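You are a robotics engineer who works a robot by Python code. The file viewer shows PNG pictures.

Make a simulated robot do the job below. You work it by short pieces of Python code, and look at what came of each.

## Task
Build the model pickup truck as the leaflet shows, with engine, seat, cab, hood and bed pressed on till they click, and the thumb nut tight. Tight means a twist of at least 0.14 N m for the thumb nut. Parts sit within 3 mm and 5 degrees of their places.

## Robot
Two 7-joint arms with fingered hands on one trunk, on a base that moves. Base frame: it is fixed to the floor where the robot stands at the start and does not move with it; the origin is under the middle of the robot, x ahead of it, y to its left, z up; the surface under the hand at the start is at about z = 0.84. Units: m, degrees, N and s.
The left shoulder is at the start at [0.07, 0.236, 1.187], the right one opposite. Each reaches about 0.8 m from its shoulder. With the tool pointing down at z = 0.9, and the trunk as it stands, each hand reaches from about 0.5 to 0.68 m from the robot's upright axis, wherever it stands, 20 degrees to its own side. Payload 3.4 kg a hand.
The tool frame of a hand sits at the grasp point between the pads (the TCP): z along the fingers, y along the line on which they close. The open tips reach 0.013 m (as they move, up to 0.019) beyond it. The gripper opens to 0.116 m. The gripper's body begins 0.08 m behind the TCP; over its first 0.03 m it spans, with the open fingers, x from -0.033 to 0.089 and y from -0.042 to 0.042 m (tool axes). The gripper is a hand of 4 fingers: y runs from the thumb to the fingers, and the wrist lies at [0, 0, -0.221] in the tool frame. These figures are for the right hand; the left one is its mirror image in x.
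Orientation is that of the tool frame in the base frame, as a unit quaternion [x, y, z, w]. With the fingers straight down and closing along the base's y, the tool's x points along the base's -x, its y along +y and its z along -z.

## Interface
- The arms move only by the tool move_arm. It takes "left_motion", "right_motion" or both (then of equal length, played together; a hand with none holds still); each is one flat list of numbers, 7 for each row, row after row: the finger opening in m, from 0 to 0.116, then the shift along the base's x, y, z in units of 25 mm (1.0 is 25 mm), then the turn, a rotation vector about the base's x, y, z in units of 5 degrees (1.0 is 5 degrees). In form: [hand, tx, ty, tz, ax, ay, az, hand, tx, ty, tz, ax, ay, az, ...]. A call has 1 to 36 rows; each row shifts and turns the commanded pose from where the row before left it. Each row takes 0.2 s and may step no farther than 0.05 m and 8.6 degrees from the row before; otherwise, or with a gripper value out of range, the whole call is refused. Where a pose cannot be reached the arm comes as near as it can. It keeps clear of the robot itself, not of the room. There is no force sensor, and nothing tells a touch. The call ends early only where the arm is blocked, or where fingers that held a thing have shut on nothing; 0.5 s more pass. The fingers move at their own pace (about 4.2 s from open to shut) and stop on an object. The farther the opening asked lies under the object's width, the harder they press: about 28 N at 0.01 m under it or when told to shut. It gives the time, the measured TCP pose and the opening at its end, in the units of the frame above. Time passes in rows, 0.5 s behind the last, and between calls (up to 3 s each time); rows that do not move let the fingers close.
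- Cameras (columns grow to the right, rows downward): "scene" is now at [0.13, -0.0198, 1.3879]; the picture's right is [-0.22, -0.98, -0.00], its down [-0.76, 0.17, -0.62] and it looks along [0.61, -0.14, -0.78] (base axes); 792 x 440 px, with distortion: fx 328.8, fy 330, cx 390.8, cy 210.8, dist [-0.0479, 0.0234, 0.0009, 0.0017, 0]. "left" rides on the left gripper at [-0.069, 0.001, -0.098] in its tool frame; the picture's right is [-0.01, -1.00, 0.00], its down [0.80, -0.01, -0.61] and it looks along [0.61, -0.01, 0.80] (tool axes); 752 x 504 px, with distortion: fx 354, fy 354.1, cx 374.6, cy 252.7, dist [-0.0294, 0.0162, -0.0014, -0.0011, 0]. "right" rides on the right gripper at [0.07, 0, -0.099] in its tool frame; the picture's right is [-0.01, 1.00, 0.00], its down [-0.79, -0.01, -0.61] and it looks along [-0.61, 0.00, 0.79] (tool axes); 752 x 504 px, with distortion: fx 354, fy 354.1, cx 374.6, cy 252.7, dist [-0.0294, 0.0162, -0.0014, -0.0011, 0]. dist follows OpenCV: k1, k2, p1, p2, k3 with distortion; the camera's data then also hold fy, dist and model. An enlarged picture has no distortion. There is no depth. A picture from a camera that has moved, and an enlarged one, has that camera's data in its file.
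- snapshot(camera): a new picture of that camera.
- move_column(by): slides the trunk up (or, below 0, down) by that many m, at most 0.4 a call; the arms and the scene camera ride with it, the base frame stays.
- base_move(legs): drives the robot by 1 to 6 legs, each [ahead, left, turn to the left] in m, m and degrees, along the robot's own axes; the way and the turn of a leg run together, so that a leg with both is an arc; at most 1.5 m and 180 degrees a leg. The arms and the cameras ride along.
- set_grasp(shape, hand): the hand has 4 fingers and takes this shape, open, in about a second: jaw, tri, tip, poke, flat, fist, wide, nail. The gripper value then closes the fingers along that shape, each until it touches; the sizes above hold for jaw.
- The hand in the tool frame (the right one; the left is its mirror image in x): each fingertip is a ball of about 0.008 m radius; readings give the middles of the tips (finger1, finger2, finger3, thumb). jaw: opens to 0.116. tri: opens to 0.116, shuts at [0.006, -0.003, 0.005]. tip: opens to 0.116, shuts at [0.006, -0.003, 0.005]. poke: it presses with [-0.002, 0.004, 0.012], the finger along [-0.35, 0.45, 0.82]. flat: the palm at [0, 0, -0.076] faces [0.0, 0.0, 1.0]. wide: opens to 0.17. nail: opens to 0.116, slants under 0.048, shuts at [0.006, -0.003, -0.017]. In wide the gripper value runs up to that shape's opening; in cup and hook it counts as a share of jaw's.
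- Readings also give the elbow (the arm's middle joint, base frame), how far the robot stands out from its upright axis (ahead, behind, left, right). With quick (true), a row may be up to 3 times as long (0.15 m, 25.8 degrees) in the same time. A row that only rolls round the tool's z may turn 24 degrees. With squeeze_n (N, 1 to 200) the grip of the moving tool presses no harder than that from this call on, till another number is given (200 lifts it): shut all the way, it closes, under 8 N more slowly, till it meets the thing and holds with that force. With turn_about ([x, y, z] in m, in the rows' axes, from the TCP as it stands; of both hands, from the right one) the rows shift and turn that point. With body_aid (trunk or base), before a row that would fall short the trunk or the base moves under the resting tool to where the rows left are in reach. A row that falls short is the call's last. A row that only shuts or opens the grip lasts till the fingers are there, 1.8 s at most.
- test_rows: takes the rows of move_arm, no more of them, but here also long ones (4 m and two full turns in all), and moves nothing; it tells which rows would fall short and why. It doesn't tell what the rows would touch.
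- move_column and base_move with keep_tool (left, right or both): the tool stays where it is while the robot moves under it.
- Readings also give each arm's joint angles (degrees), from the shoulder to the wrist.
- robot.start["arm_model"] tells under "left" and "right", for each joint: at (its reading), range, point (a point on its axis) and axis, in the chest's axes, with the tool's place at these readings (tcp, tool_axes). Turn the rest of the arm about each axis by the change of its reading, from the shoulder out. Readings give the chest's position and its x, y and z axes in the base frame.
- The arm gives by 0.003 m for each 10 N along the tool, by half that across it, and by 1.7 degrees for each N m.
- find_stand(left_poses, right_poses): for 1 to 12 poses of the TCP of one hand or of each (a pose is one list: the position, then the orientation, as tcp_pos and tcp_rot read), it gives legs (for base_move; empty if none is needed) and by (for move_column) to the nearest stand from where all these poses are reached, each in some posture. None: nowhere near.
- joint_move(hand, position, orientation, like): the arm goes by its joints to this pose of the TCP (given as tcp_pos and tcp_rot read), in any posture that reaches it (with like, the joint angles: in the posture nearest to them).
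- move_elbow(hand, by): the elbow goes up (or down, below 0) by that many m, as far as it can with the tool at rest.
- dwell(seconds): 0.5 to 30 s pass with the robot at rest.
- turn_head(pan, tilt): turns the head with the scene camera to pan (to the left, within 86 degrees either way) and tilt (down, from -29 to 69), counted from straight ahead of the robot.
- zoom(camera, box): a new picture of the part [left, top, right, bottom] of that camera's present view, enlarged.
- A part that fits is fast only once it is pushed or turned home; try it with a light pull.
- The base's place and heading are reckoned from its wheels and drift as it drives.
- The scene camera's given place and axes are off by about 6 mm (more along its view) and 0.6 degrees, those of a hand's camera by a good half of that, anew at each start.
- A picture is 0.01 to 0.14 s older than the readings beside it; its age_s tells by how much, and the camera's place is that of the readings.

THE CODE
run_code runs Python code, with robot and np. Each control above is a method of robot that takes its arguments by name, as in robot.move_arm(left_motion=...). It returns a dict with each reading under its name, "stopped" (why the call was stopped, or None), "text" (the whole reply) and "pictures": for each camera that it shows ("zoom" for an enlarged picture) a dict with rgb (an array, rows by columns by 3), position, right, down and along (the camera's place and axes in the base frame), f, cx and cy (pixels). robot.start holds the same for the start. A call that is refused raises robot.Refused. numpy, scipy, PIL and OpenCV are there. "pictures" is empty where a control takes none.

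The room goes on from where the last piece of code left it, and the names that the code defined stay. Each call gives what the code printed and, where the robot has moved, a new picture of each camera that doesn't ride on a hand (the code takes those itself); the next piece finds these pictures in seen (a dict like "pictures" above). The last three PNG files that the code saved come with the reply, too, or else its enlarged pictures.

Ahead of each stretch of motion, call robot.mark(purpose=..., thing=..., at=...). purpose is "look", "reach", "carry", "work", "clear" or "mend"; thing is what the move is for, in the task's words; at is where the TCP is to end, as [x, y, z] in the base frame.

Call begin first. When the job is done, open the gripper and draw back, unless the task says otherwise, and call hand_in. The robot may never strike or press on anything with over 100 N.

Request:
begin()

```text
The code runs in /workdir/runs/start0.
time_s: 0.0
left_tcp_pos: [0.4055, -0.0704, 1.1261]
left_tcp_rot: [-0.001, 1.0, 0.001, -0.001]
left_gripper_width: 0.116
left_shape: jaw
left_fingertips: [[-0.019, 0.0659, 0.0055], [0.0188, 0.066, 0.005], [0.0185, -0.0664, 0.0045], [-0.0187, -0.0665, 0.0052]]
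left_joint angles: [101.0, 0.6, -72.7, 79.9, -81.8, 108.7, -7.7]
left_elbow: [0.3387, 0.212, 1.2462]
right_tcp_pos: [0.2752, -0.3866, 1.0822]
right_tcp_rot: [0.0, 1.0, 0.001, -0.001]
right_gripper_width: 0.116
right_shape: jaw
right_fingertips: [[0.0187, 0.0654, 0.0055], [-0.0185, 0.0658, 0.005], [-0.0194, -0.0662, 0.0052], [0.0197, -0.0659, 0.0046]]
right_joint angles: [45.7, 126.4, -31.6, 134.3, -58.9, 86.3, 109.9]
right_elbow: [-0.0201, -0.4654, 1.3088]
trunk travel left (down, up): [-0.694, 0.246]
robot x, y, heading: [0.0003, 0.004, -0.4]
stands out: [0.501, 0.263, 0.294, 0.541]
chest position: [0.0025, -0.0018, 1.1877]
chest axes: [[1.0, 0.0, -0.0018], [0.0, 1.0, 0.0016], [0.0018, -0.0016, 1.0]]
head pan, tilt: [-12.8, 51.4]
at 0 s; pictures: scene
```

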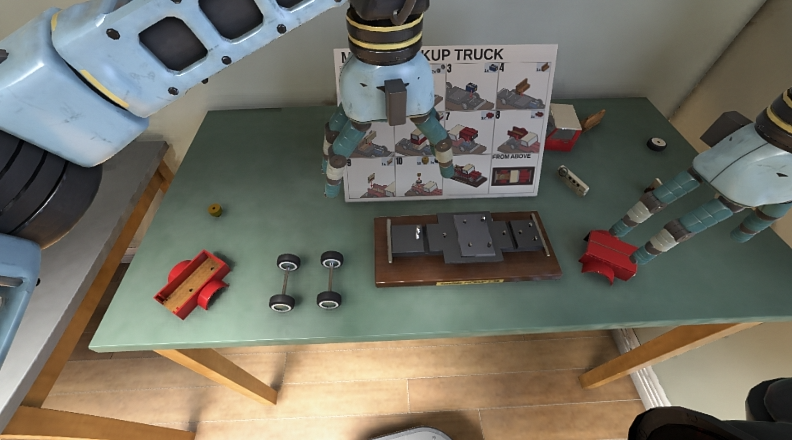

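```python
from PIL import Image
import json
print(robot.start.keys())
print(robot.start['arm_model'])
def save(p,name):
    Image.fromarray(p['rgb']).save(name)
r=robot.zoom(camera='scene',box=[325,35,570,210]); save(r['pictures']['zoom'],'z1.png'); print(r['text']); print({k:v for k,v in r['pictures']['zoom'].items() if k!='rgb'}, r['pictures']['zoom']['rgb'].shape)
r=robot.snapshot(camera='left'); save(r['pictures']['left'],'l.png'); print({k:v for k,v in r['pictures']['left'].items() if k!='rgb'})
r=robot.snapshot(camera='right'); save(r['pictures']['right'],'r.png')
```

```text
dict_keys(['stopped', 'text', 'time_s', 'left_tcp_pos', 'left_tcp_rot', 'left_gripper_width', 'left_shape', 'left_fingertips', 'left_joint angles', 'left_elbow', 'right_tcp_pos', 'right_tcp_rot', 'right_gripper_width', 'right_shape', 'right_fingertips', 'right_joint angles', 'right_elbow', 'trunk travel left (down, up)', 'robot x, y, heading', 'stands out', 'chest position', 'chest axes', 'head pan, tilt', 'pictures', 'arm_model'])
{'left': {'at': [100.97, 0.63, -72.75, 79.92, -81.79, 108.74, -7.68], 'range': [[-66.0, 170.0], [-23.0, 147.0], [-147.0, 147.0], [2.0, 144.0], [-164.0, 164.0], [-115.0, 115.0], [-172.0, 172.0]], 'point': [[0.0678, 0.1711, -0.0001], [0.0678, 0.238, -0.0002], [0.1484, 0.239, 0.0156], [0.3349, 0.2138, 0.0608], [0.3751, 0.1278, 0.0962], [0.401, -0.0657, 0.163], [0.4012, -0.0658, 0.108]], 'axis': [[0.0, -1.0, 0.0016], [-0.1921, 0.0016, 0.9814], [-0.9813, -0.0114, -0.192], [0.1867, -0.2981, -0.9361], [-0.1259, 0.9377, -0.3237], [0.991, 0.1339, 0.0024], [-0.0027, 0.0022, 1.0]], 'slides': [False, False, False, False, False, False, False], 'tcp': [0.4016, -0.0662, -0.0584], 'tool_axes': [[-1.0, -0.0002, -0.0027], [-0.0002, 1.0, -0.0022], [0.0027, -0.0022, -1.0]]}, 'right':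 {'at': [45.72, 126.37, -31.6, 134.34, -58.9, 86.32, 109.91], 'range': [[-66.0, 170.0], [-23.0, 147.0], [-147.0, 147.0], [2.0, 144.0], [-164.0, 164.0], [-115.0, 115.0], [-172.0, 172.0]], 'point': [[0.0678, -0.1673, 0.0005], [0.0678, -0.2342, 0.0006], [0.0329, -0.3002, 0.0346], [-0.0228, -0.4631, 0.1231], [0.0775, -0.4527, 0.1319], [0.2712, -0.3825, 0.1189], [0.2713, -0.3826, 0.0639]], 'axis': [[0.0, -1.0, 0.0016], [-0.6968, -0.0012, -0.7172], [-0.4253, -0.8045, 0.4146], [-0.1268, 0.5065, 0.8529], [0.9382, 0.3404, -0.0627], [-0.3413, 0.94, -0.0033], [0.0026, -0.0026, -1.0]], 'slides': [False, False, False, False, False, False, False], 'tcp': [0.2717, -0.383, -0.1025], 'tool_axes': [[-1.0, -0.0008, -0.0026], [-0.0008, 1.0, -0.0026], [0.0026, -0.0026, -1.0]]}}
2.47 times; it has an f, cx and cy of its own
{'position': array([ 0.13  , -0.0198,  1.3879]), 'right': array([-0.2209, -0.9753, -0.0012]), 'down': array([-0.7628,  0.1736, -0.6228]), 'along': array([ 0.6077, -0.1367, -0.7823]), 'f': 813.7, 'cx': 253.0, 'cy': 442.5, 'age_s': 0.031} (441, 792, 3)
{'position': array([ 0.4756, -0.0689,  1.2236]), 'right': array([ 0.0085, -1.    , -0.0012]), 'down': array([-0.7928, -0.0075,  0.6095]), 'along': array([-0.6095, -0.0042, -0.7928]), 'f': 354.0, 'cx': 374.6, 'cy': 252.7, 'fy': 354.1, 'dist': array([-0.0294,  0.0162, -0.0014, -0.0011,  0.    ]), 'model': 'radial', 'age_s': 0.024}
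at 0 s; pictures: z1.png, l.png, r.png
```

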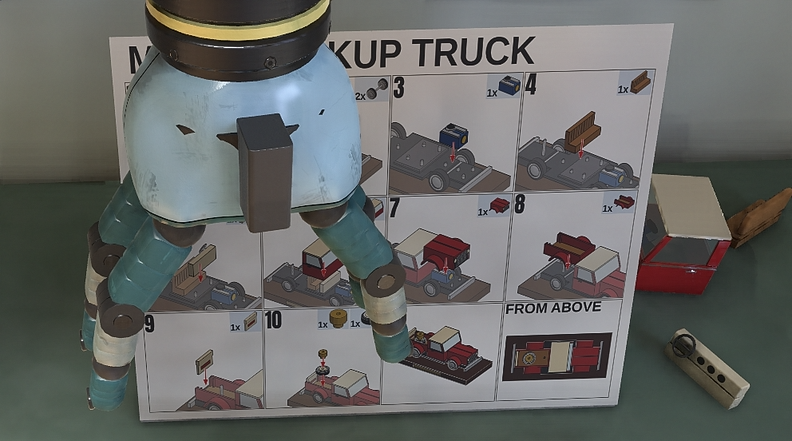

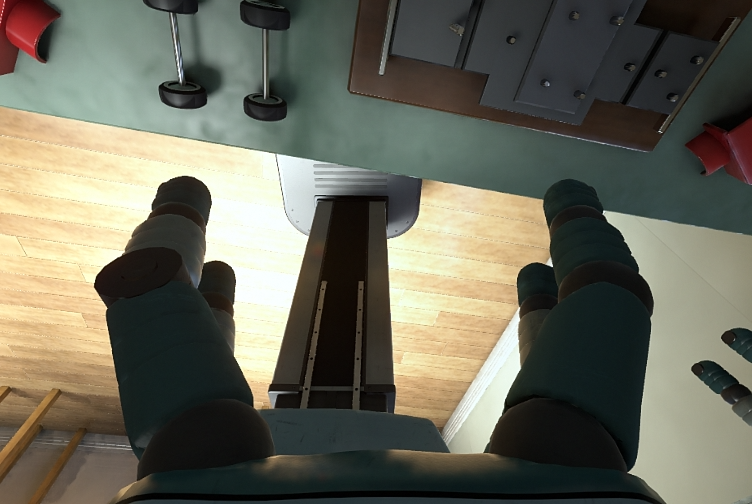

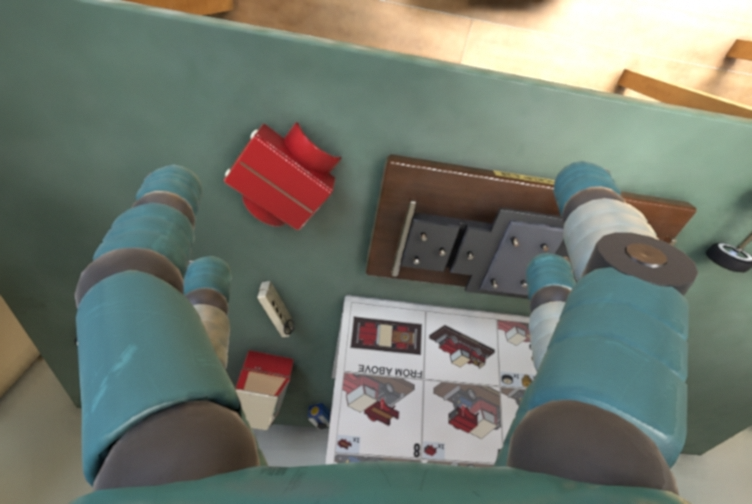

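```python
def Z(cam,box,name):
    r=robot.zoom(camera=cam,box=box); p=r['pictures']['zoom']; save(p,name); return p
p1=Z('scene',[365,190,575,306],'z1.png')
p2=Z('scene',[140,195,355,330],'z2.png')
p3=Z('scene',[530,85,730,215],'z3.png')
```

```text
at 0 s; pictures: z1.png, z2.png, z3.png
```

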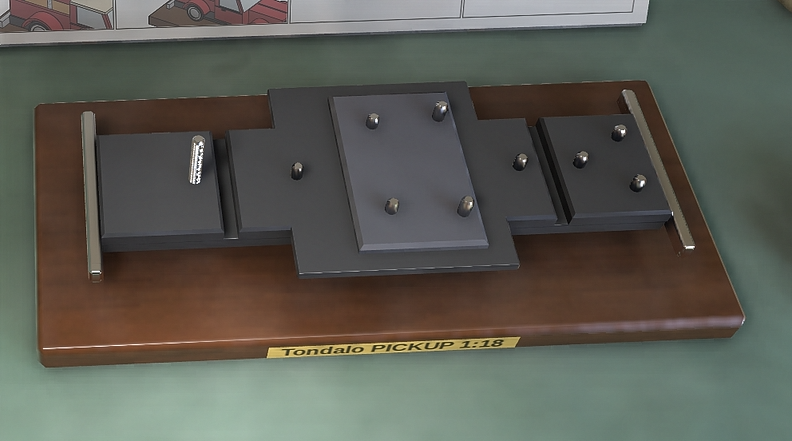

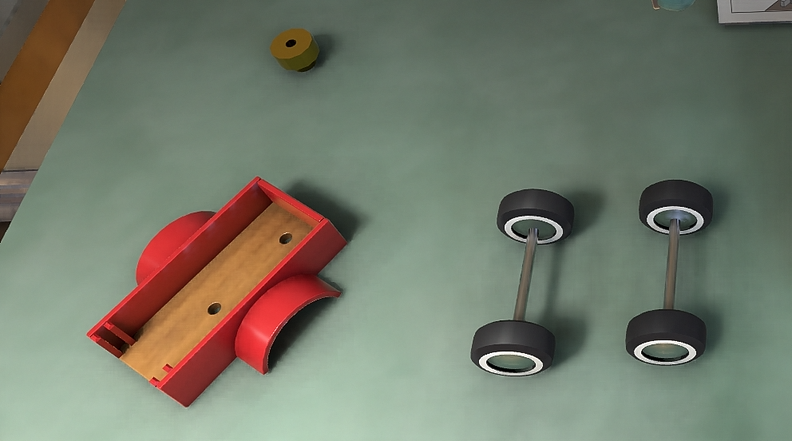

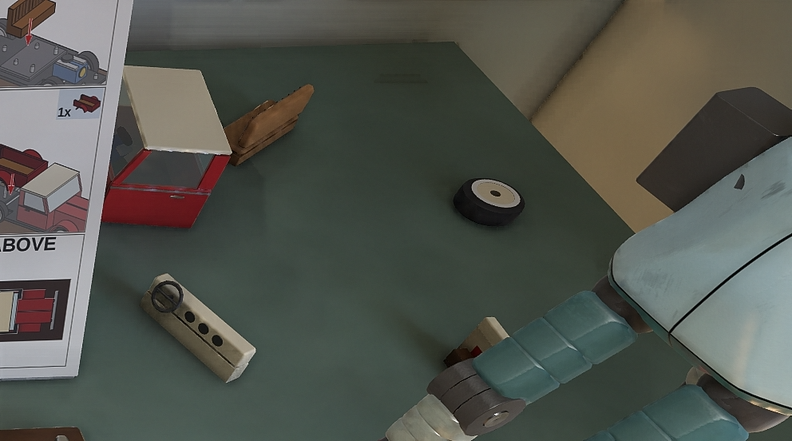

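```python
p1=Z('scene',[435,55,560,125],'z1.png')
p2=Z('scene',[430,105,555,175],'z2.png')
p3=Z('scene',[345,140,470,210],'z3.png')
```

```text
at 0 s; pictures: z1.png, z2.png, z3.png
```

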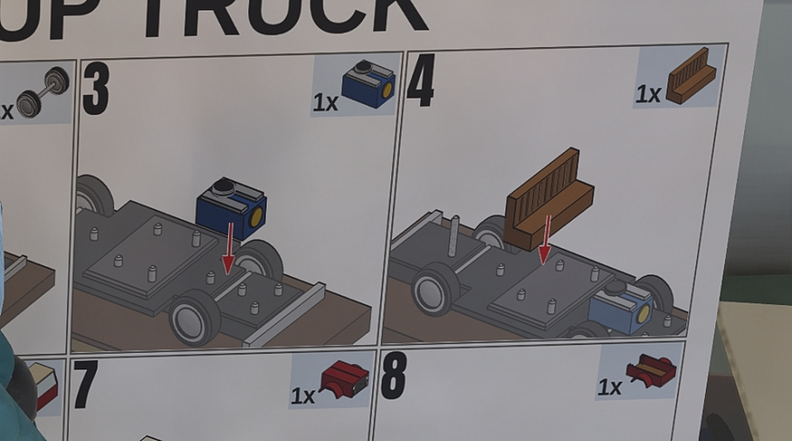

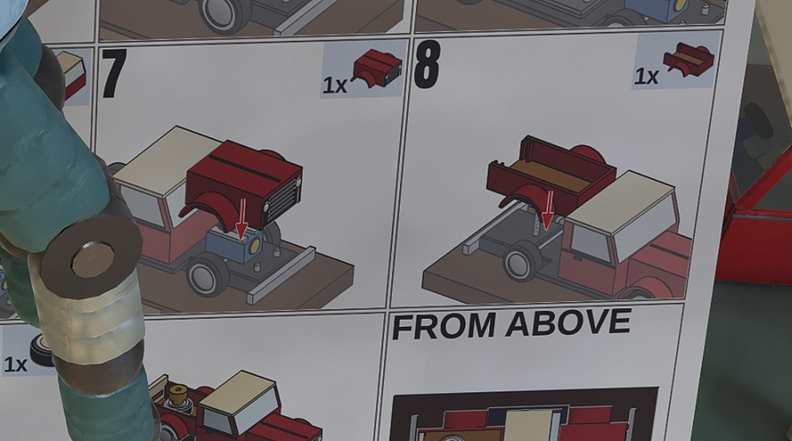

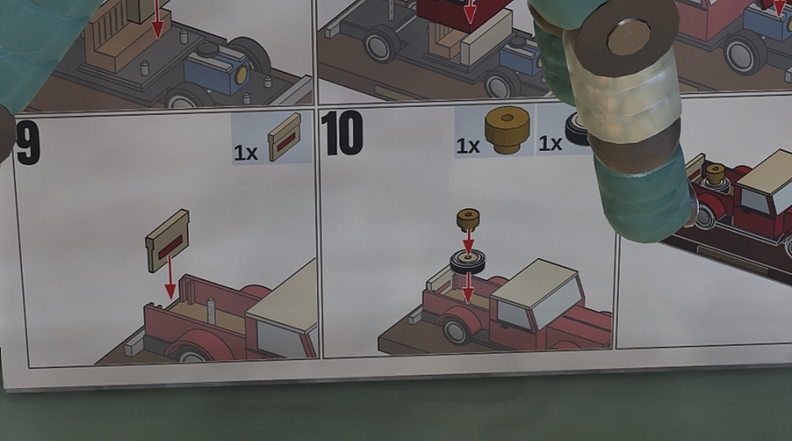

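```python
p1=Z('right',[210,270,400,440],'z1.png')
p2=Z('right',[200,105,400,240],'z2.png')
p3=Z('left',[340,0,752,200],'z3.png')
```

```text
at 0 s; pictures: z1.png, z2.png, z3.png
```

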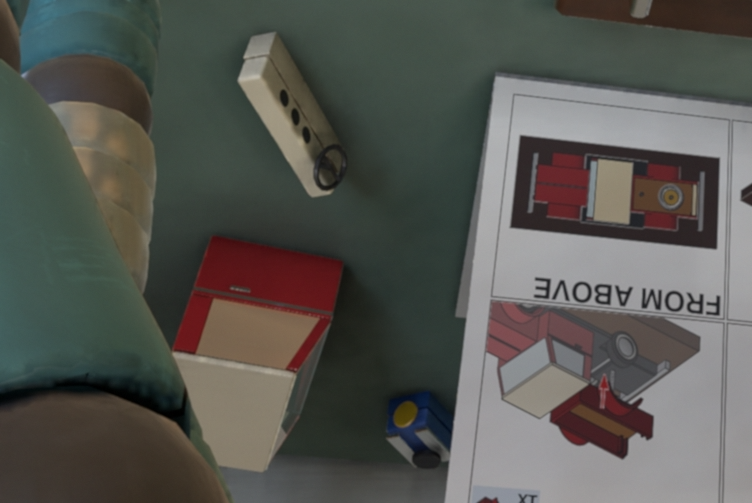

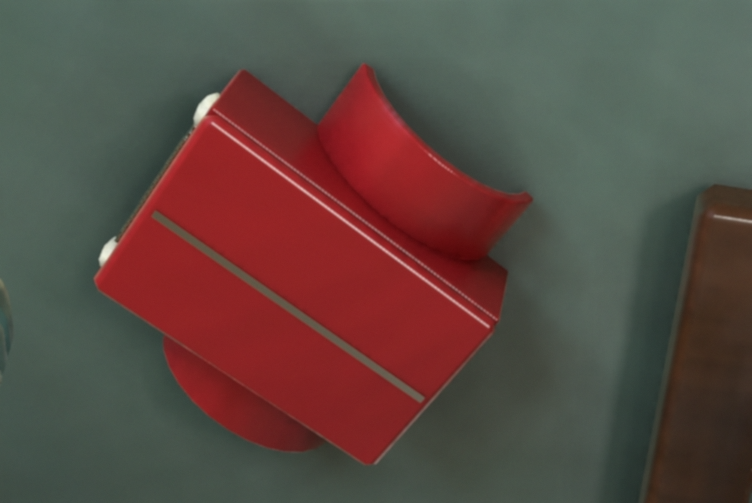

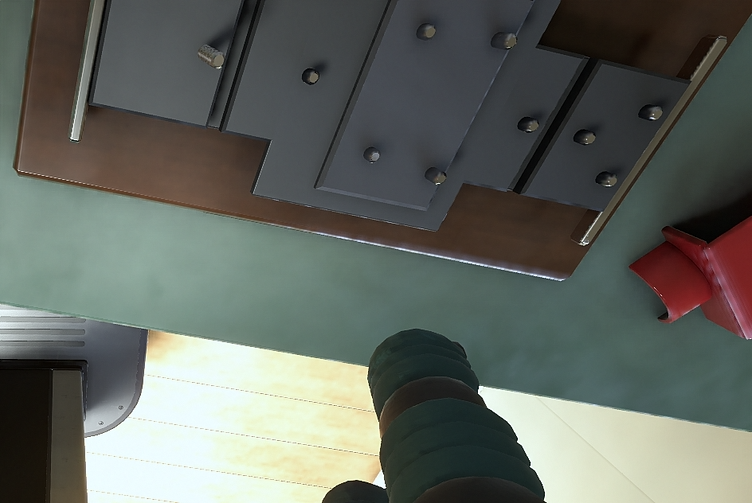

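```python
p1=Z('scene',[440,145,550,205],'z1.png')
p2=Z('scene',[560,215,690,290],'z2.png')
p3=Z('scene',[535,95,625,155],'z3.png')
```

```text
at 0 s; pictures: z1.png, z2.png, z3.png
```

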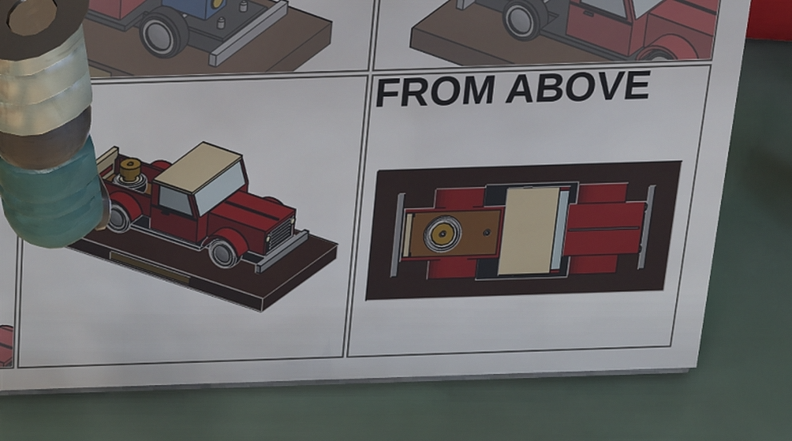

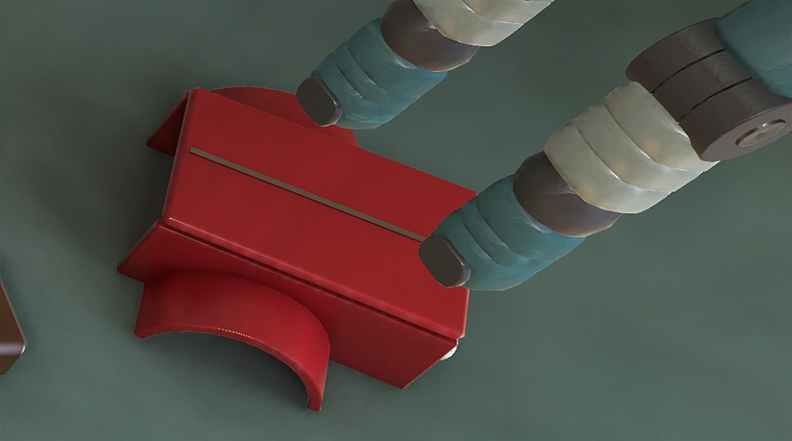

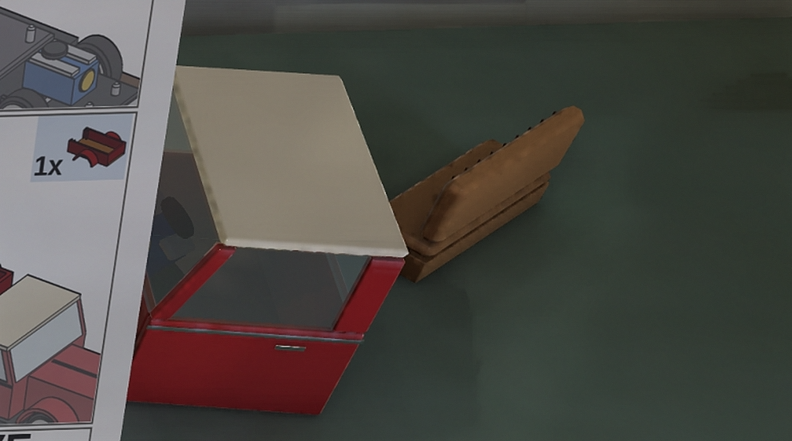

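```python
import cv2, pickle, os
from scipy.spatial.transform import Rotation as Rot
from scipy.optimize import least_squares
np.set_printoptions(precision=4,suppress=True,linewidth=160)
STATE=dict(robot.start)
PICS={}
def keep(p,name,cam):
    p=dict(p); p['cam']=cam
    p['state']={k:v for k,v in STATE.items() if k not in('pictures','text','arm_model')}
    PICS[name]=p; return p
def Z(cam,box,name,show=True):
    r=robot.zoom(camera=cam,box=[float(b) for b in box]); p=keep(r['pictures']['zoom'],name,cam)
    if show: save(p,name+'.png')
    return p
def S(cam,name,show=True):
    r=robot.snapshot(camera=cam); p=keep(r['pictures'][cam],name,cam)
    if show: save(p,name+'.png')
    return p
def camR(p):
    M=np.array([p['right'],p['down'],p['along']],float).T
    U,_,Vt=np.linalg.svd(M); return U@Vt
def campose(p):
    return np.array(p['position'],float),camR(p)
def norm_xy(p,uv):
    uv=np.array(uv,float).reshape(-1,2)
    K=np.array([[p['f'],0,p['cx']],[0,p.get('fy',p['f']),p['cy']],[0,0,1]])
    if 'dist' in p and p['dist'] is not None:
        return cv2.undistortPoints(uv.reshape(-1,1,2),K,np.array(p['dist'],float)).reshape(-1,2)
    return (uv-[p['cx'],p['cy']])/[p['f'],p.get('fy',p['f'])]
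def ray(p,uv):
    o,R=campose(p); n=norm_xy(p,uv)[0]; d=R@np.array([n[0],n[1],1]); return o,d/np.linalg.norm(d)
def hit(p,uv,z):
    o,d=ray(p,uv); return o+d*(z-o[2])/d[2]
def proj(p,X,pose=None):
    o,R=campose(p) if pose is None else pose
    X=np.array(X,float); one=X.ndim==1
    c=(X.reshape(-1,3)-o)@R; x=c[:,0]/c[:,2]; y=c[:,1]/c[:,2]
    if 'dist' in p and p['dist'] is not None:
        k1,k2,p1_,p2_,k3=p['dist']; r2=x*x+y*y; f=1+k1*r2+k2*r2*r2+k3*r2**3
        x,y=x*f+2*p1_*x*y+p2_*(r2+2*x*x), y*f+p1_*(r2+2*y*y)+2*p2_*x*y
    uv=np.stack([x*p['f']+p['cx'],y*p.get('fy',p['f'])+p['cy']],1)
    return uv[0] if one else uv
def tri(obs):
    A=np.zeros((3,3));b=np.zeros(3);rs=[]
    for p,uv in obs:
        if isinstance(p,str): p=PICS[p]
        o,d=ray(p,uv); M=np.eye(3)-np.outer(d,d); A+=M; b+=M@o; rs.append((o,M))
    X=np.linalg.solve(A,b)
    return X,[round(float(np.linalg.norm(M@(X-o)))*1000,2) for o,M in rs]
s0=S('scene','s0',False); l0=S('left','l0',False); r0=S('right','r0',False)
a=Z('scene',[368,205,500,278],'sA'); b=Z('scene',[440,205,572,278],'sB')
c=Z('left',[340,0,545,137],'lA',False); d=Z('left',[530,0,752,160],'lB')
print({k:v for k,v in a.items() if k not in('rgb','state')})
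```

```text
{'position': array([ 0.13  , -0.0198,  1.3879]), 'right': array([-0.2209, -0.9753, -0.0012]), 'down': array([-0.7628,  0.1736, -0.6228]), 'along': array([ 0.6077, -0.1367, -0.7823]), 'f': 1964.6, 'cx': 136.7, 'cy': 36.6, 'age_s': 0.031, 'cam': 'scene'}
at 0 s; pictures: sA.png, sB.png, lB.png
```

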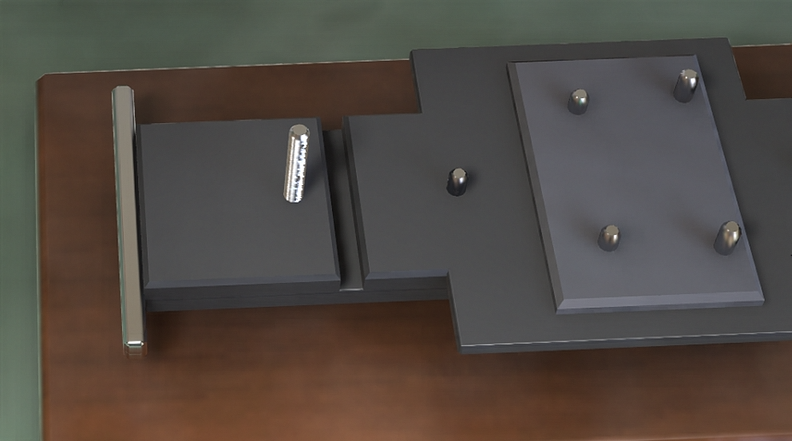

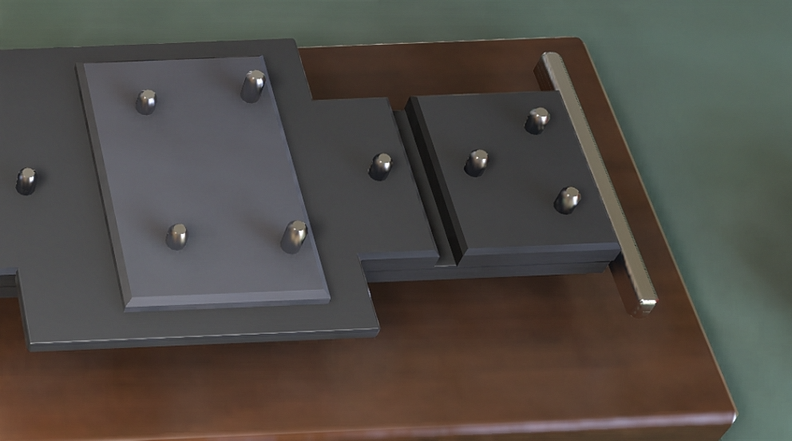

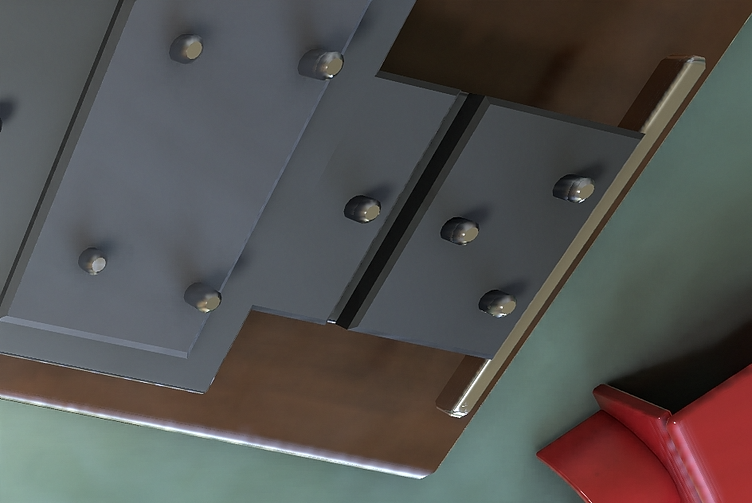

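```python
from PIL import ImageDraw
save(PICS['lA'],'lA.png')
a=Z('right',[385,190,560,307],'rA')
b=Z('left',[130,0,330,134],'lAx')
```

```text
at 0 s; pictures: lA.png, rA.png, lAx.png
```

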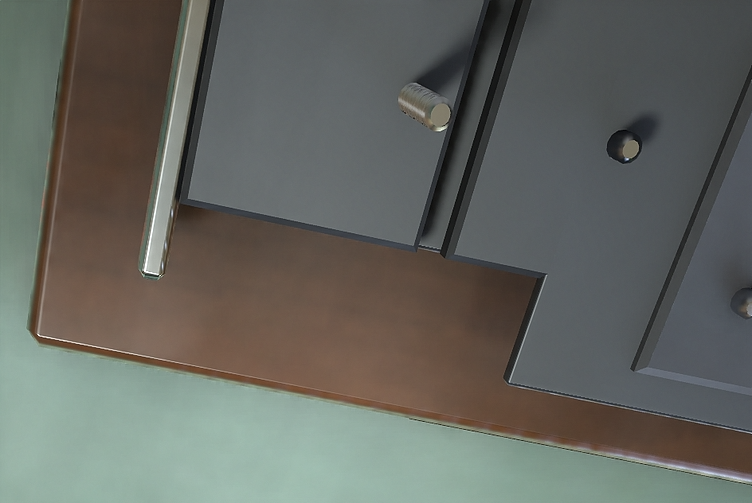

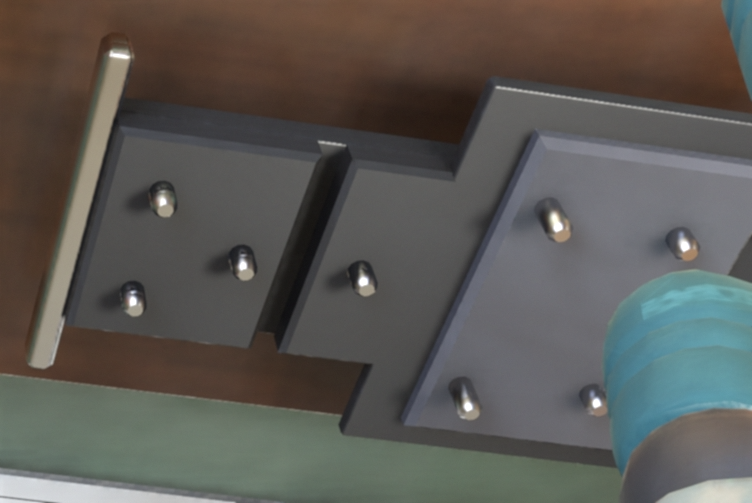

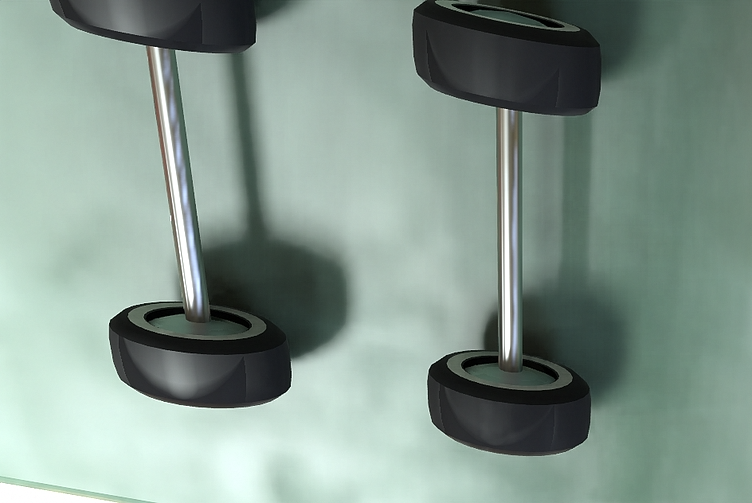

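```python
OBS={
'stud':[('sA',(299,131)),('lA',(441,114))],
'bed':[('sA',(459,173)),('lA',(629,150))],
'seatN':[('sA',(612,230)),('lB',(96,264)),('rA',(687,252))],
'seatF':[('sA',(580,94)),('lB',(191,48)),('rA',(599,407))],
'dashN':[('sB',(298,226)),('lB',(208,302)),('rA',(560,233))],
'dashF':[('sB',(257,75)),('lB',(331,65)),('rA',(469,411))],
'engR':[('sB',(384,158)),('lB',(369,210)),('rA',(366,287))],
'engF':[('sB',(481,154)),('lB',(467,232)),('rA',(245,272))],
'hoodN':[('sB',(572,192)),('lB',(504,306)),('rA',(165,208))],
'hoodF':[('sB',(541,113)),('lB',(582,189)),('rA',(135,308))],
}
P={}
for k,o in OBS.items():
    P[k],e=tri(o); print(k,P[k],e, tri(o[:2])[0], tri(o[1:])[0] if len(o)>2 else '')
d=P['engF']-P['stud']; print(np.degrees(np.arctan2(d[1],d[0])))
for n,uv,z in [('nut',(215,210),.85),('bed',(193,285),.86),('ax1',(285,283),.86),('ax2',(330,280),.86),('hood',(610,252),.87),('dash',(574,180),.855),('cab',(562,125),.875),('seat',(592,121),.86),('spare',(656,143),.85),('tail',(653,186),.855),('leafL',(345,202),.84),('leafR',(537,197),.84),('tabFL',(90,346),.84),('tabBL',(208,111),.84),('tabBR',(645,97),.84),('tabFR',(790,315),.84)]:
    print(n,hit(s0,uv,z))
print('engine',hit(r0,(318,413),.855))
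print('leaf top R',tri([(s0,(558,44)),(s0,(558,44.1))]) if 0 else '')
```

```text
stud [ 0.4479 -0.1361  0.9203] [3.88, 3.88] [ 0.4479 -0.1361  0.9203] 
bed [ 0.4392 -0.1852  0.894 ] [4.55, 4.55] [ 0.4392 -0.1852  0.894 ] 
seatN [ 0.4089 -0.2195  0.9029] [5.84, 5.55, 4.15] [ 0.4079 -0.2217  0.8962] [ 0.4117 -0.2161  0.9022]
seatF [ 0.4572 -0.2278  0.9031] [5.74, 5.68, 3.57] [ 0.4573 -0.2304  0.896 ] [ 0.4598 -0.2245  0.9022]
dashN [ 0.4002 -0.2518  0.9065] [6.29, 6.0, 4.52] [ 0.3991 -0.255   0.899 ] [ 0.4033 -0.2483  0.9056]
dashF [ 0.4542 -0.2616  0.9069] [6.04, 6.09, 3.97] [ 0.4545 -0.2653  0.8989] [ 0.4571 -0.2583  0.9058]
engR [ 0.4214 -0.2906  0.899 ] [6.59, 6.18, 4.3] [ 0.421  -0.2954  0.8901] [ 0.4245 -0.2871  0.8978]
engF [ 0.4162 -0.3198  0.8991] [6.93, 6.47, 4.65] [ 0.4158 -0.3256  0.8894] [ 0.4195 -0.3163  0.8977]
hoodN [ 0.3976 -0.34    0.899 ] [7.17, 6.54, 4.99] [ 0.3966 -0.3465  0.8891] [ 0.4009 -0.3364  0.8976]
hoodF [ 0.4265 -0.3449  0.8992] [7.14, 6.57, 4.85] [ 0.4265 -0.3522  0.8884] [ 0.4299 -0.3415  0.8978]
-99.77993598740817
nut [0.6332 0.2507 0.85  ]
bed [0.455  0.2665 0.86  ]
ax1 [0.4237 0.1054 0.86  ]
ax2 [0.4122 0.027  0.86  ]
hood [ 0.3475 -0.4849  0.87  ]
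dash [ 0.5389 -0.5367  0.855 ]
cab [ 0.7039 -0.5968  0.875 ]
seat [ 0.7193 -0.7029  0.86  ]
spare [ 0.6137 -0.8234  0.85  ]
tail [ 0.4832 -0.7023  0.855 ]
leafL [ 0.6016 -0.0235  0.84  ]
leafR [ 0.5219 -0.4402  0.84  ]
tabFL [0.3903 0.4294 0.84  ]
tabBL [1.0299 0.3174 0.84  ]
tabBR [ 0.8132 -0.9596  0.84  ]
tabFR [ 0.1826 -0.7324  0.84  ]
engine [ 0.8138 -0.4901  0.855 ]
leaf top R
at 0 s; pictures: none, as the robot has not moved
```

```python
import time
def mosaic(cam,name,k=3,box=None):
    W,H=(792,440) if cam=='scene' else (752,504)
    base=S(cam,name+'_raw',False)
    if box is None: box=[0,0,W,H]
    tw,th=W/k,H/k
    nx=max(1,int(np.ceil((box[2]-box[0]-tw)/(tw*0.88)))+1); ny=max(1,int(np.ceil((box[3]-box[1]-th)/(th*0.88)))+1)
    f=base['f']*k; cx=(base['cx']-box[0])*k; cy=(base['cy']-box[1])*k
    w,h=int((box[2]-box[0])*k),int((box[3]-box[1])*k)
    acc=np.zeros((h,w,3),np.float32); wt=np.zeros((h,w),np.float32)
    for x0 in np.linspace(box[0],max(box[0],box[2]-tw),nx):
        for y0 in np.linspace(box[1],max(box[1],box[3]-th),ny):
            x0=min(x0,W-tw); y0=min(y0,H-th)
            t=robot.zoom(camera=cam,box=[float(x0),float(y0),float(x0+tw),float(y0+th)])['pictures']['zoom']
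            s=f/t['f']; M=np.array([[s,0,cx-s*t['cx']],[0,s,cy-s*t['cy']]])
            hh,ww=t['rgb'].shape[:2]
            m=np.minimum.outer(np.minimum(np.arange(hh),np.arange(hh)[::-1]),np.minimum(np.arange(ww),np.arange(ww)[::-1])).astype(np.float32)
            mw=cv2.warpAffine(m,M,(w,h)); acc+=cv2.warpAffine(t['rgb'].astype(np.float32),M,(w,h),flags=cv2.INTER_CUBIC,borderMode=cv2.BORDER_REPLICATE)*mw[...,None]; wt+=mw
    rgb=np.clip(acc/np.maximum(wt,1e-6)[...,None],0,255).astype(np.uint8)
    p={kk:t[kk] for kk in('position','right','down','along')}; p.update(rgb=rgb,f=f,cx=cx,cy=cy)
    return keep(p,name,cam)
t0=time.time()
for cam in('scene','left','right'): mosaic(cam,cam[0].upper()+'0',3)
print(time.time()-t0)
save(PICS['S0'],'S0.png')
def yawq(y): return (Rot.from_euler('z',y,degrees=True)*Rot.from_quat([0,1,0,0]))
for nm,pos in [('engine',[0.81,-0.49,0.86]),('seat',[0.72,-0.70,0.87]),('cab',[0.70,-0.60,0.88]),('spare',[0.61,-0.82,0.85])]:
    try: print(nm,robot.find_stand(right_poses=[pos+list(map(float,yawq(0).as_quat()))])['text'])
    except Exception as e: print(nm,e)
```

```text
31.638402938842773
engine legs: [[0.3, -0.15, 0.0]]
by: 0.0
seat legs: [[0.225, -0.3, 0.0]]
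by: 0.0
cab legs: [[0.225, -0.15, 0.0]]
by: 0.0
spare legs: [[0.225, -0.3, 0.0]]
by: 0.0
at 0 s; pictures: scene
```

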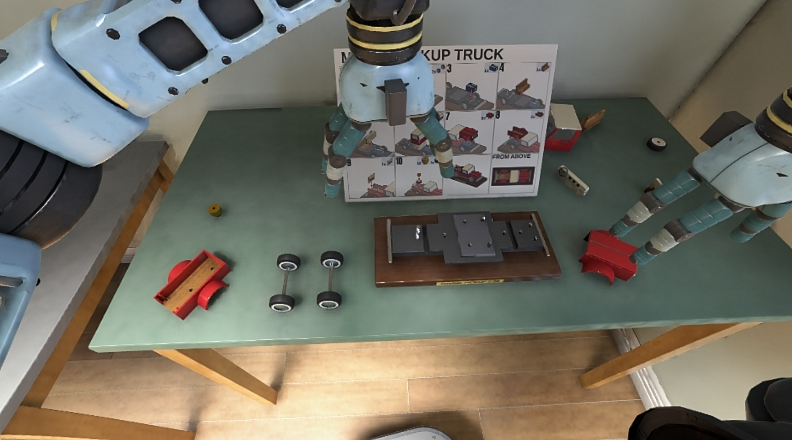

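```python
def V(name,box=None,out='v.png',width=1100,pts=None,lines=None,gain=1.0,step=None):
    p=PICS[name] if isinstance(name,str) else name
    im=p['rgb']; H,W=im.shape[:2]
    if box is None: box=[0,0,W,H]
    x0,y0,x1,y1=[int(b) for b in box]; s=min(width/(x1-x0),900/(y1-y0))
    M=np.array([[s,0,-x0*s],[0,s,-y0*s]])
    c=cv2.warpAffine(im,M,(int((x1-x0)*s),int((y1-y0)*s)),flags=cv2.INTER_CUBIC)
    if gain!=1: c=(255*(c/255.)**(1/gain)).astype(np.uint8)
    I=Image.fromarray(c); D=ImageDraw.Draw(I)
    if step is None: step=[q for q in(5,10,20,50,100,200,500) if q*s>=60][0]
    for x in range((x0//step+1)*step,x1,step):
        D.line([((x-x0)*s,0),((x-x0)*s,8)],fill='yellow'); D.text(((x-x0)*s+2,8),str(x),fill='yellow')
    for y in range((y0//step+1)*step,y1,step):
        D.line([(0,(y-y0)*s),(8,(y-y0)*s)],fill='yellow'); D.text((10,(y-y0)*s-5),str(y),fill='yellow')
    if lines is not None:
        for L in lines:
            q=(np.array(L)-[x0,y0])*s; D.line([tuple(a) for a in q],fill=(0,255,0),width=1)
    if pts is not None:
        for a in np.array(pts).reshape(-1,2):
            u,v=(a-[x0,y0])*s; D.line([(u-5,v),(u+5,v)],fill=(255,0,255)); D.line([(u,v-5),(u,v+5)],fill=(255,0,255))
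    I.save(out)
    # register the view as a picture of its own so that pixels can be read directly
    q=dict(p); q['rgb']=c; q['f']=p['f']*s; q['cx']=(p['cx']-x0)*s; q['cy']=(p['cy']-y0)*s
    if 'fy' in p: q['fy']=p['fy']*s
    q['parent']=p.get('parent',name if isinstance(name,str) else None)
    PICS[out[:-4]]=q
    return q
Z('scene',[240,243,372,316],'sAx')
V('L0',[700,350,1500,1300],'v1.png',gain=1.5)
Z('right',[640,170,752,290],'rAx')
```

```text
at 0 s; pictures: sAx.png, v1.png, rAx.png
```

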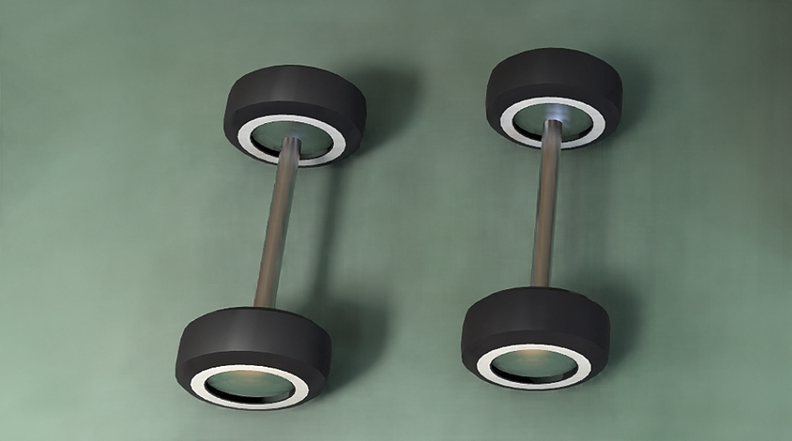

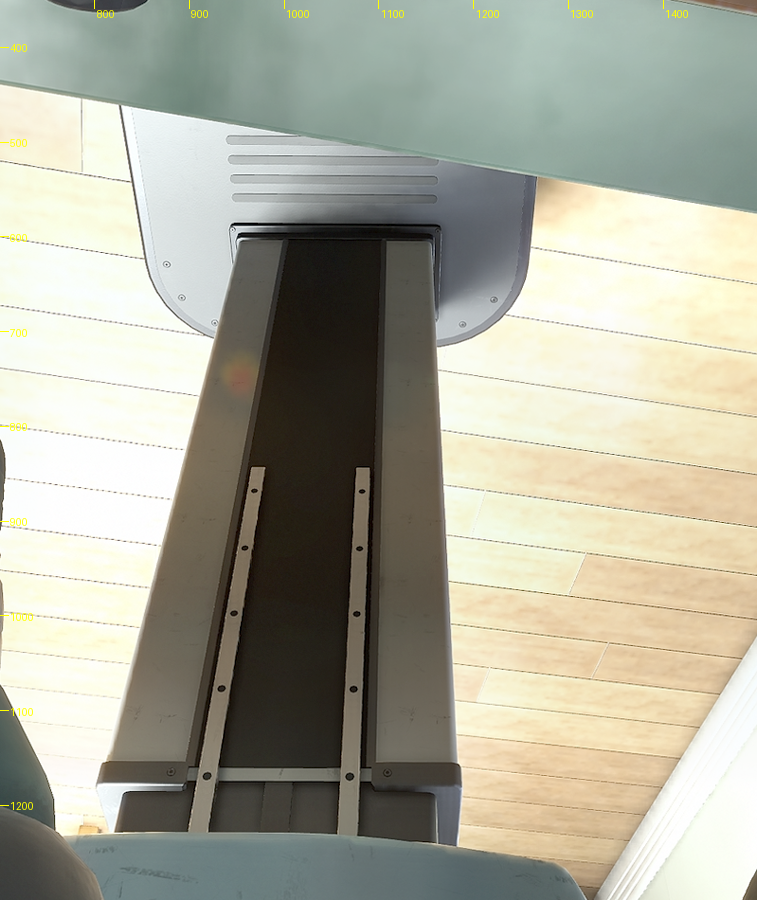

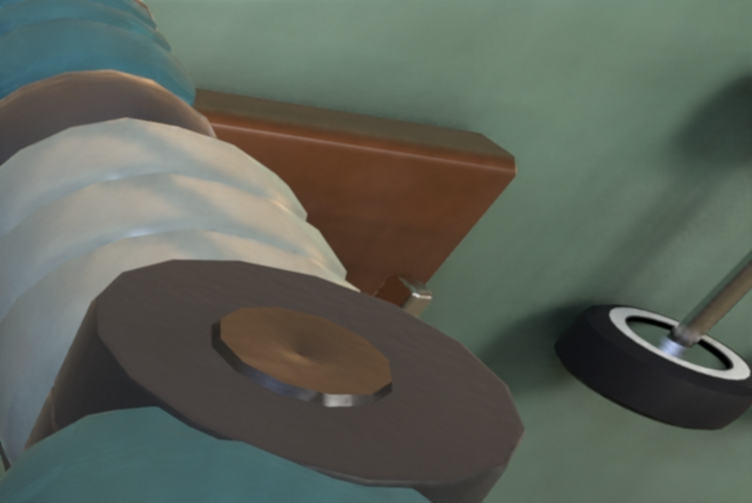

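```python
p=PICS['sAx']
for a,b in [((250,387),(291,139)),((534,366),(552,123))]:
    A=hit(p,a,.86);B=hit(p,b,.86); d=B-A; print(A,B,np.linalg.norm(d),np.degrees(np.arctan2(d[1],d[0])))
print('wheel dia',np.linalg.norm(hit(p,(461,345),.86)-hit(p,(611,345),.86)),'ring',np.linalg.norm(hit(p,(476,366),.86)-hit(p,(592,366),.86)))
p=PICS['lAx']
for a,b in [((196,320),(160,45)),((510,371),(510,8))]:
    A=hit(p,a,.86);B=hit(p,b,.86); d=B-A; print(A,B,np.linalg.norm(d),np.degrees(np.arctan2(d[1],d[0])))

CMD={h:[np.array(STATE[h+'_tcp_pos'],float),Rot.from_quat(STATE[h+'_tcp_rot']),0.116] for h in('left','right')}
def upd(r):
    for k,v in r.items():
        if k not in('pictures',): STATE[k]=v
    return r
def tcp(h): return np.array(STATE[h+'_tcp_pos'],float),Rot.from_quat(STATE[h+'_tcp_rot'])
def yawof(R):
    y=R.as_matrix()[:,1]; return np.degrees(np.arctan2(y[1],y[0]))-90
def path(h,wps,vmax=0.04,wmax=7.5,n=None,blend=0.03,start=None):
    """wps: list of (pos,Rot or None,opening or None); returns poses row by row, eased, corners rounded"""
    p0,R0,g0=CMD[h] if start is None else start
    ps=[np.array(p0)];Rs=[R0];gs=[g0]
    for w in wps:
        ps.append(np.array(w[0],float) if w[0] is not None else ps[-1]); Rs.append(w[1] if len(w)>1 and w[1] is not None else Rs[-1]); gs.append(w[2] if len(w)>2 and w[2] is not None else gs[-1])
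    cost=[max(np.linalg.norm(ps[i+1]-ps[i])/vmax,np.degrees((Rs[i+1]*Rs[i].inv()).magnitude())/wmax,1e-6) for i in range(len(wps))]
    c=np.r_[0,np.cumsum(cost)]; T=c[-1]
    def at(s):
        s=min(max(s,0),T); i=min(np.searchsorted(c,s,side='right')-1,len(wps)-1); t=(s-c[i])/cost[i]
        return ps[i]+(ps[i+1]-ps[i])*t, Rot.from_rotvec((Rs[i+1]*Rs[i].inv()).as_rotvec()*t)*Rs[i], gs[i+1]
    def atb(s):
        p,R,g=at(s)
        for i in range(1,len(wps)):
            la=np.linalg.norm(ps[i]-ps[i-1]); lb=np.linalg.norm(ps[i+1]-ps[i])
            if la<1e-6 or lb<1e-6: continue
            b=min(blend,la/2,lb/2); sa=c[i]-cost[i-1]*b/la; sb=c[i]+cost[i]*b/lb
            if sa<s<sb:
                t=(s-sa)/(sb-sa); A=at(sa)[0];B=at(sb)[0]; p=(1-t)**2*A+2*t*(1-t)*ps[i]+t*t*B
        return p,R,g
    if n is None: n=int(np.ceil(T+1.6)) if T>0.3 else 1
    w=np.ones(n)
    if n>=3: w[0]=w[-1]=0.4
    if n>=5: w[1]=w[-2]=0.8
    ss=np.cumsum(w)/w.sum()*T
    return [atb(s) for s in ss]
def rows(h,poses,start=None):
    p,R,g=CMD[h] if start is None else start; out=[]
    for q,Q,gg in poses:
        out+=[float(gg)]+list(map(float,(q-p)/0.025))+list(map(float,np.degrees((Q*R.inv()).as_rotvec())/5)); p,R=q,Q
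    return out
def report(h):
    p,R=tcp(h); e=np.degrees((R*CMD[h][1].inv()).as_rotvec())
    print(h,'tcp',p,'yaw %.2f'%yawof(R),'err mm',np.round((p-CMD[h][0])*1000,1),'deg',np.round(e,2),'w',STATE[h+'_gripper_width'],'stopped',STATE.get('stopped'),'t',STATE['time_s'])
def play(d,quiet=False,**kw):
    n=len(next(iter(d.values())))
    for i in range(0,n,36):
        a={h+'_motion':rows(h,ps[i:i+36]) for h,ps in d.items()}
        r=upd(robot.move_arm(**a,**kw))
        for h,ps in d.items(): CMD[h]=list(ps[i:i+36][-1])
        if r['stopped']:
            print('STOPPED',r['text'])
            for h in d: report(h); CMD[h][0],CMD[h][1]=tcp(h)
            return r
    if not quiet:
        for h in d: report(h)
    return r
def go(h,wps,vmax=0.04,wmax=7.5,blend=0.03,n=None,quiet=False,**kw): return play({h:path(h,wps,vmax,wmax,n=n,blend=blend)},quiet=quiet,**kw)
def test(h,wps,start=None):
    st=CMD[h] if start is None else start
    ps=[];cur=list(st)
    for w in wps:
        cur=[np.array(w[0],float) if w[0] is not None else cur[0], w[1] if len(w)>1 and w[1] is not None else cur[1], cur[2]]; ps.append(tuple(cur))
    r=robot.test_rows(**{h+'_motion':rows(h,ps)}); print(r['text']); return r
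test('left',[([0.425,0.105,0.99],yawq(85)),([0.425,0.105,0.865],),([0.425,0.105,0.96],),([0.445,-0.155,0.96],yawq(80)),([0.445,-0.155,0.88],)])
test('left',[([0.425,0.105,0.99],yawq(85)),([0.42,-0.305,0.96],yawq(80)),([0.42,-0.305,0.88],)])
test('right',[([0.412,0.03,0.99],yawq(80)),([0.412,0.03,0.865],),([0.412,0.03,0.96],),([0.42,-0.305,0.96],yawq(80)),([0.42,-0.305,0.88],)])
test('right',[([0.412,0.03,0.99],yawq(-100)),([0.412,0.03,0.865],),([0.412,0.03,0.96],),([0.42,-0.305,0.96],),([0.42,-0.305,0.88],)])
```

```text
[0.3791 0.113  0.86  ] [0.4568 0.0994 0.86  ] 0.0788713528396775 -9.907676564853697
[0.3675 0.0343 0.86  ] [0.4446 0.0206 0.86  ] 0.07825404066683406 -10.053238921528743
wheel dia 0.0428714379719034 ring 0.03292086258340689
[0.3959 0.1153 0.86  ] [0.4542 0.1046 0.86  ] 0.059303041037171406 -10.432498656363832
[0.3842 0.0371 0.86  ] [0.4618 0.0231 0.86  ] 0.07882800570237397 -10.195541364348637
every row is in reach
left fingertips at the last pose, as now bent (base frame): [[0.382, -0.123, 0.876], [0.376, -0.16, 0.876], [0.506, -0.184, 0.876], [0.512, -0.146, 0.876]]
left hand would fall short: row 2, 3 (row 2: joint 2 at its end (1 is at the shoulder); short by 0.121 m and 1.0 degrees; no clear posture reaches the last pose from here; it does with the base 0.0 m ahead and -0.2 to the left; with body_aid the robot looks for a place from which the rows are in reach)
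left fingertips at the last pose, as now bent (base frame): [[0.357, -0.273, 0.876], [0.351, -0.31, 0.876], [0.481, -0.334, 0.876], [0.487, -0.296, 0.876]]
right hand would fall short: row 1, 2, 3, 4 (row 1: the arm would meet the other arm; short by 0.181 m and 32.0 degrees; another posture of the arm reaches the last pose; with body_aid the robot looks for a place from which the rows are in reach)
right fingertips at the last pose, as now bent (base frame): [[0.351, -0.311, 0.875], [0.358, -0.274, 0.876], [0.488, -0.297, 0.876], [0.481, -0.334, 0.876]]
right hand would fall short: row 1, 2, 3, 4, 5 (row 1: joint 2, 7 at its end (1 is at the shoulder); short by 0.266 m and 59.0 degrees; another posture of the arm reaches the last pose; with body_aid the robot looks for a place from which the rows are in reach)
right fingertips at the last pose, as now bent (base frame): [[0.488, -0.297, 0.875], [0.481, -0.334, 0.876], [0.351, -0.311, 0.876], [0.358, -0.274, 0.876]]
at 0 s; pictures: scene
```

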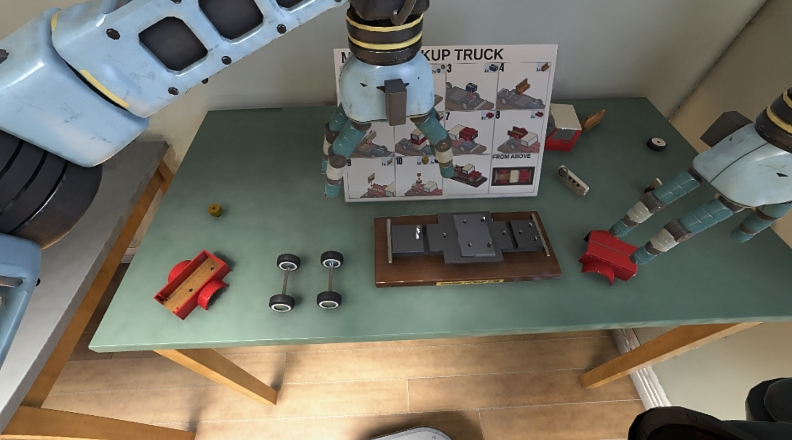

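```python
robot.mark(purpose='reach',thing='rear axle',at=[0.426,0.108,0.866])
go('left',[([0.426,0.108,0.985],yawq(80))])
mosaic('left','L1',3); save(PICS['L1_raw'],'l.png')
Z('scene',[335,58,455,125],'pan12'); Z('scene',[340,103,460,170],'pan56')
```

```text
left tcp [0.4244 0.1098 0.9865] yaw 80.18 err mm [-1.6  1.8  1.5] deg [ 0.16 -0.01  0.18] w 0.116 stopped None t 4.0
at 4 s; pictures: scene, l.png, pan12.png, pan56.png
```

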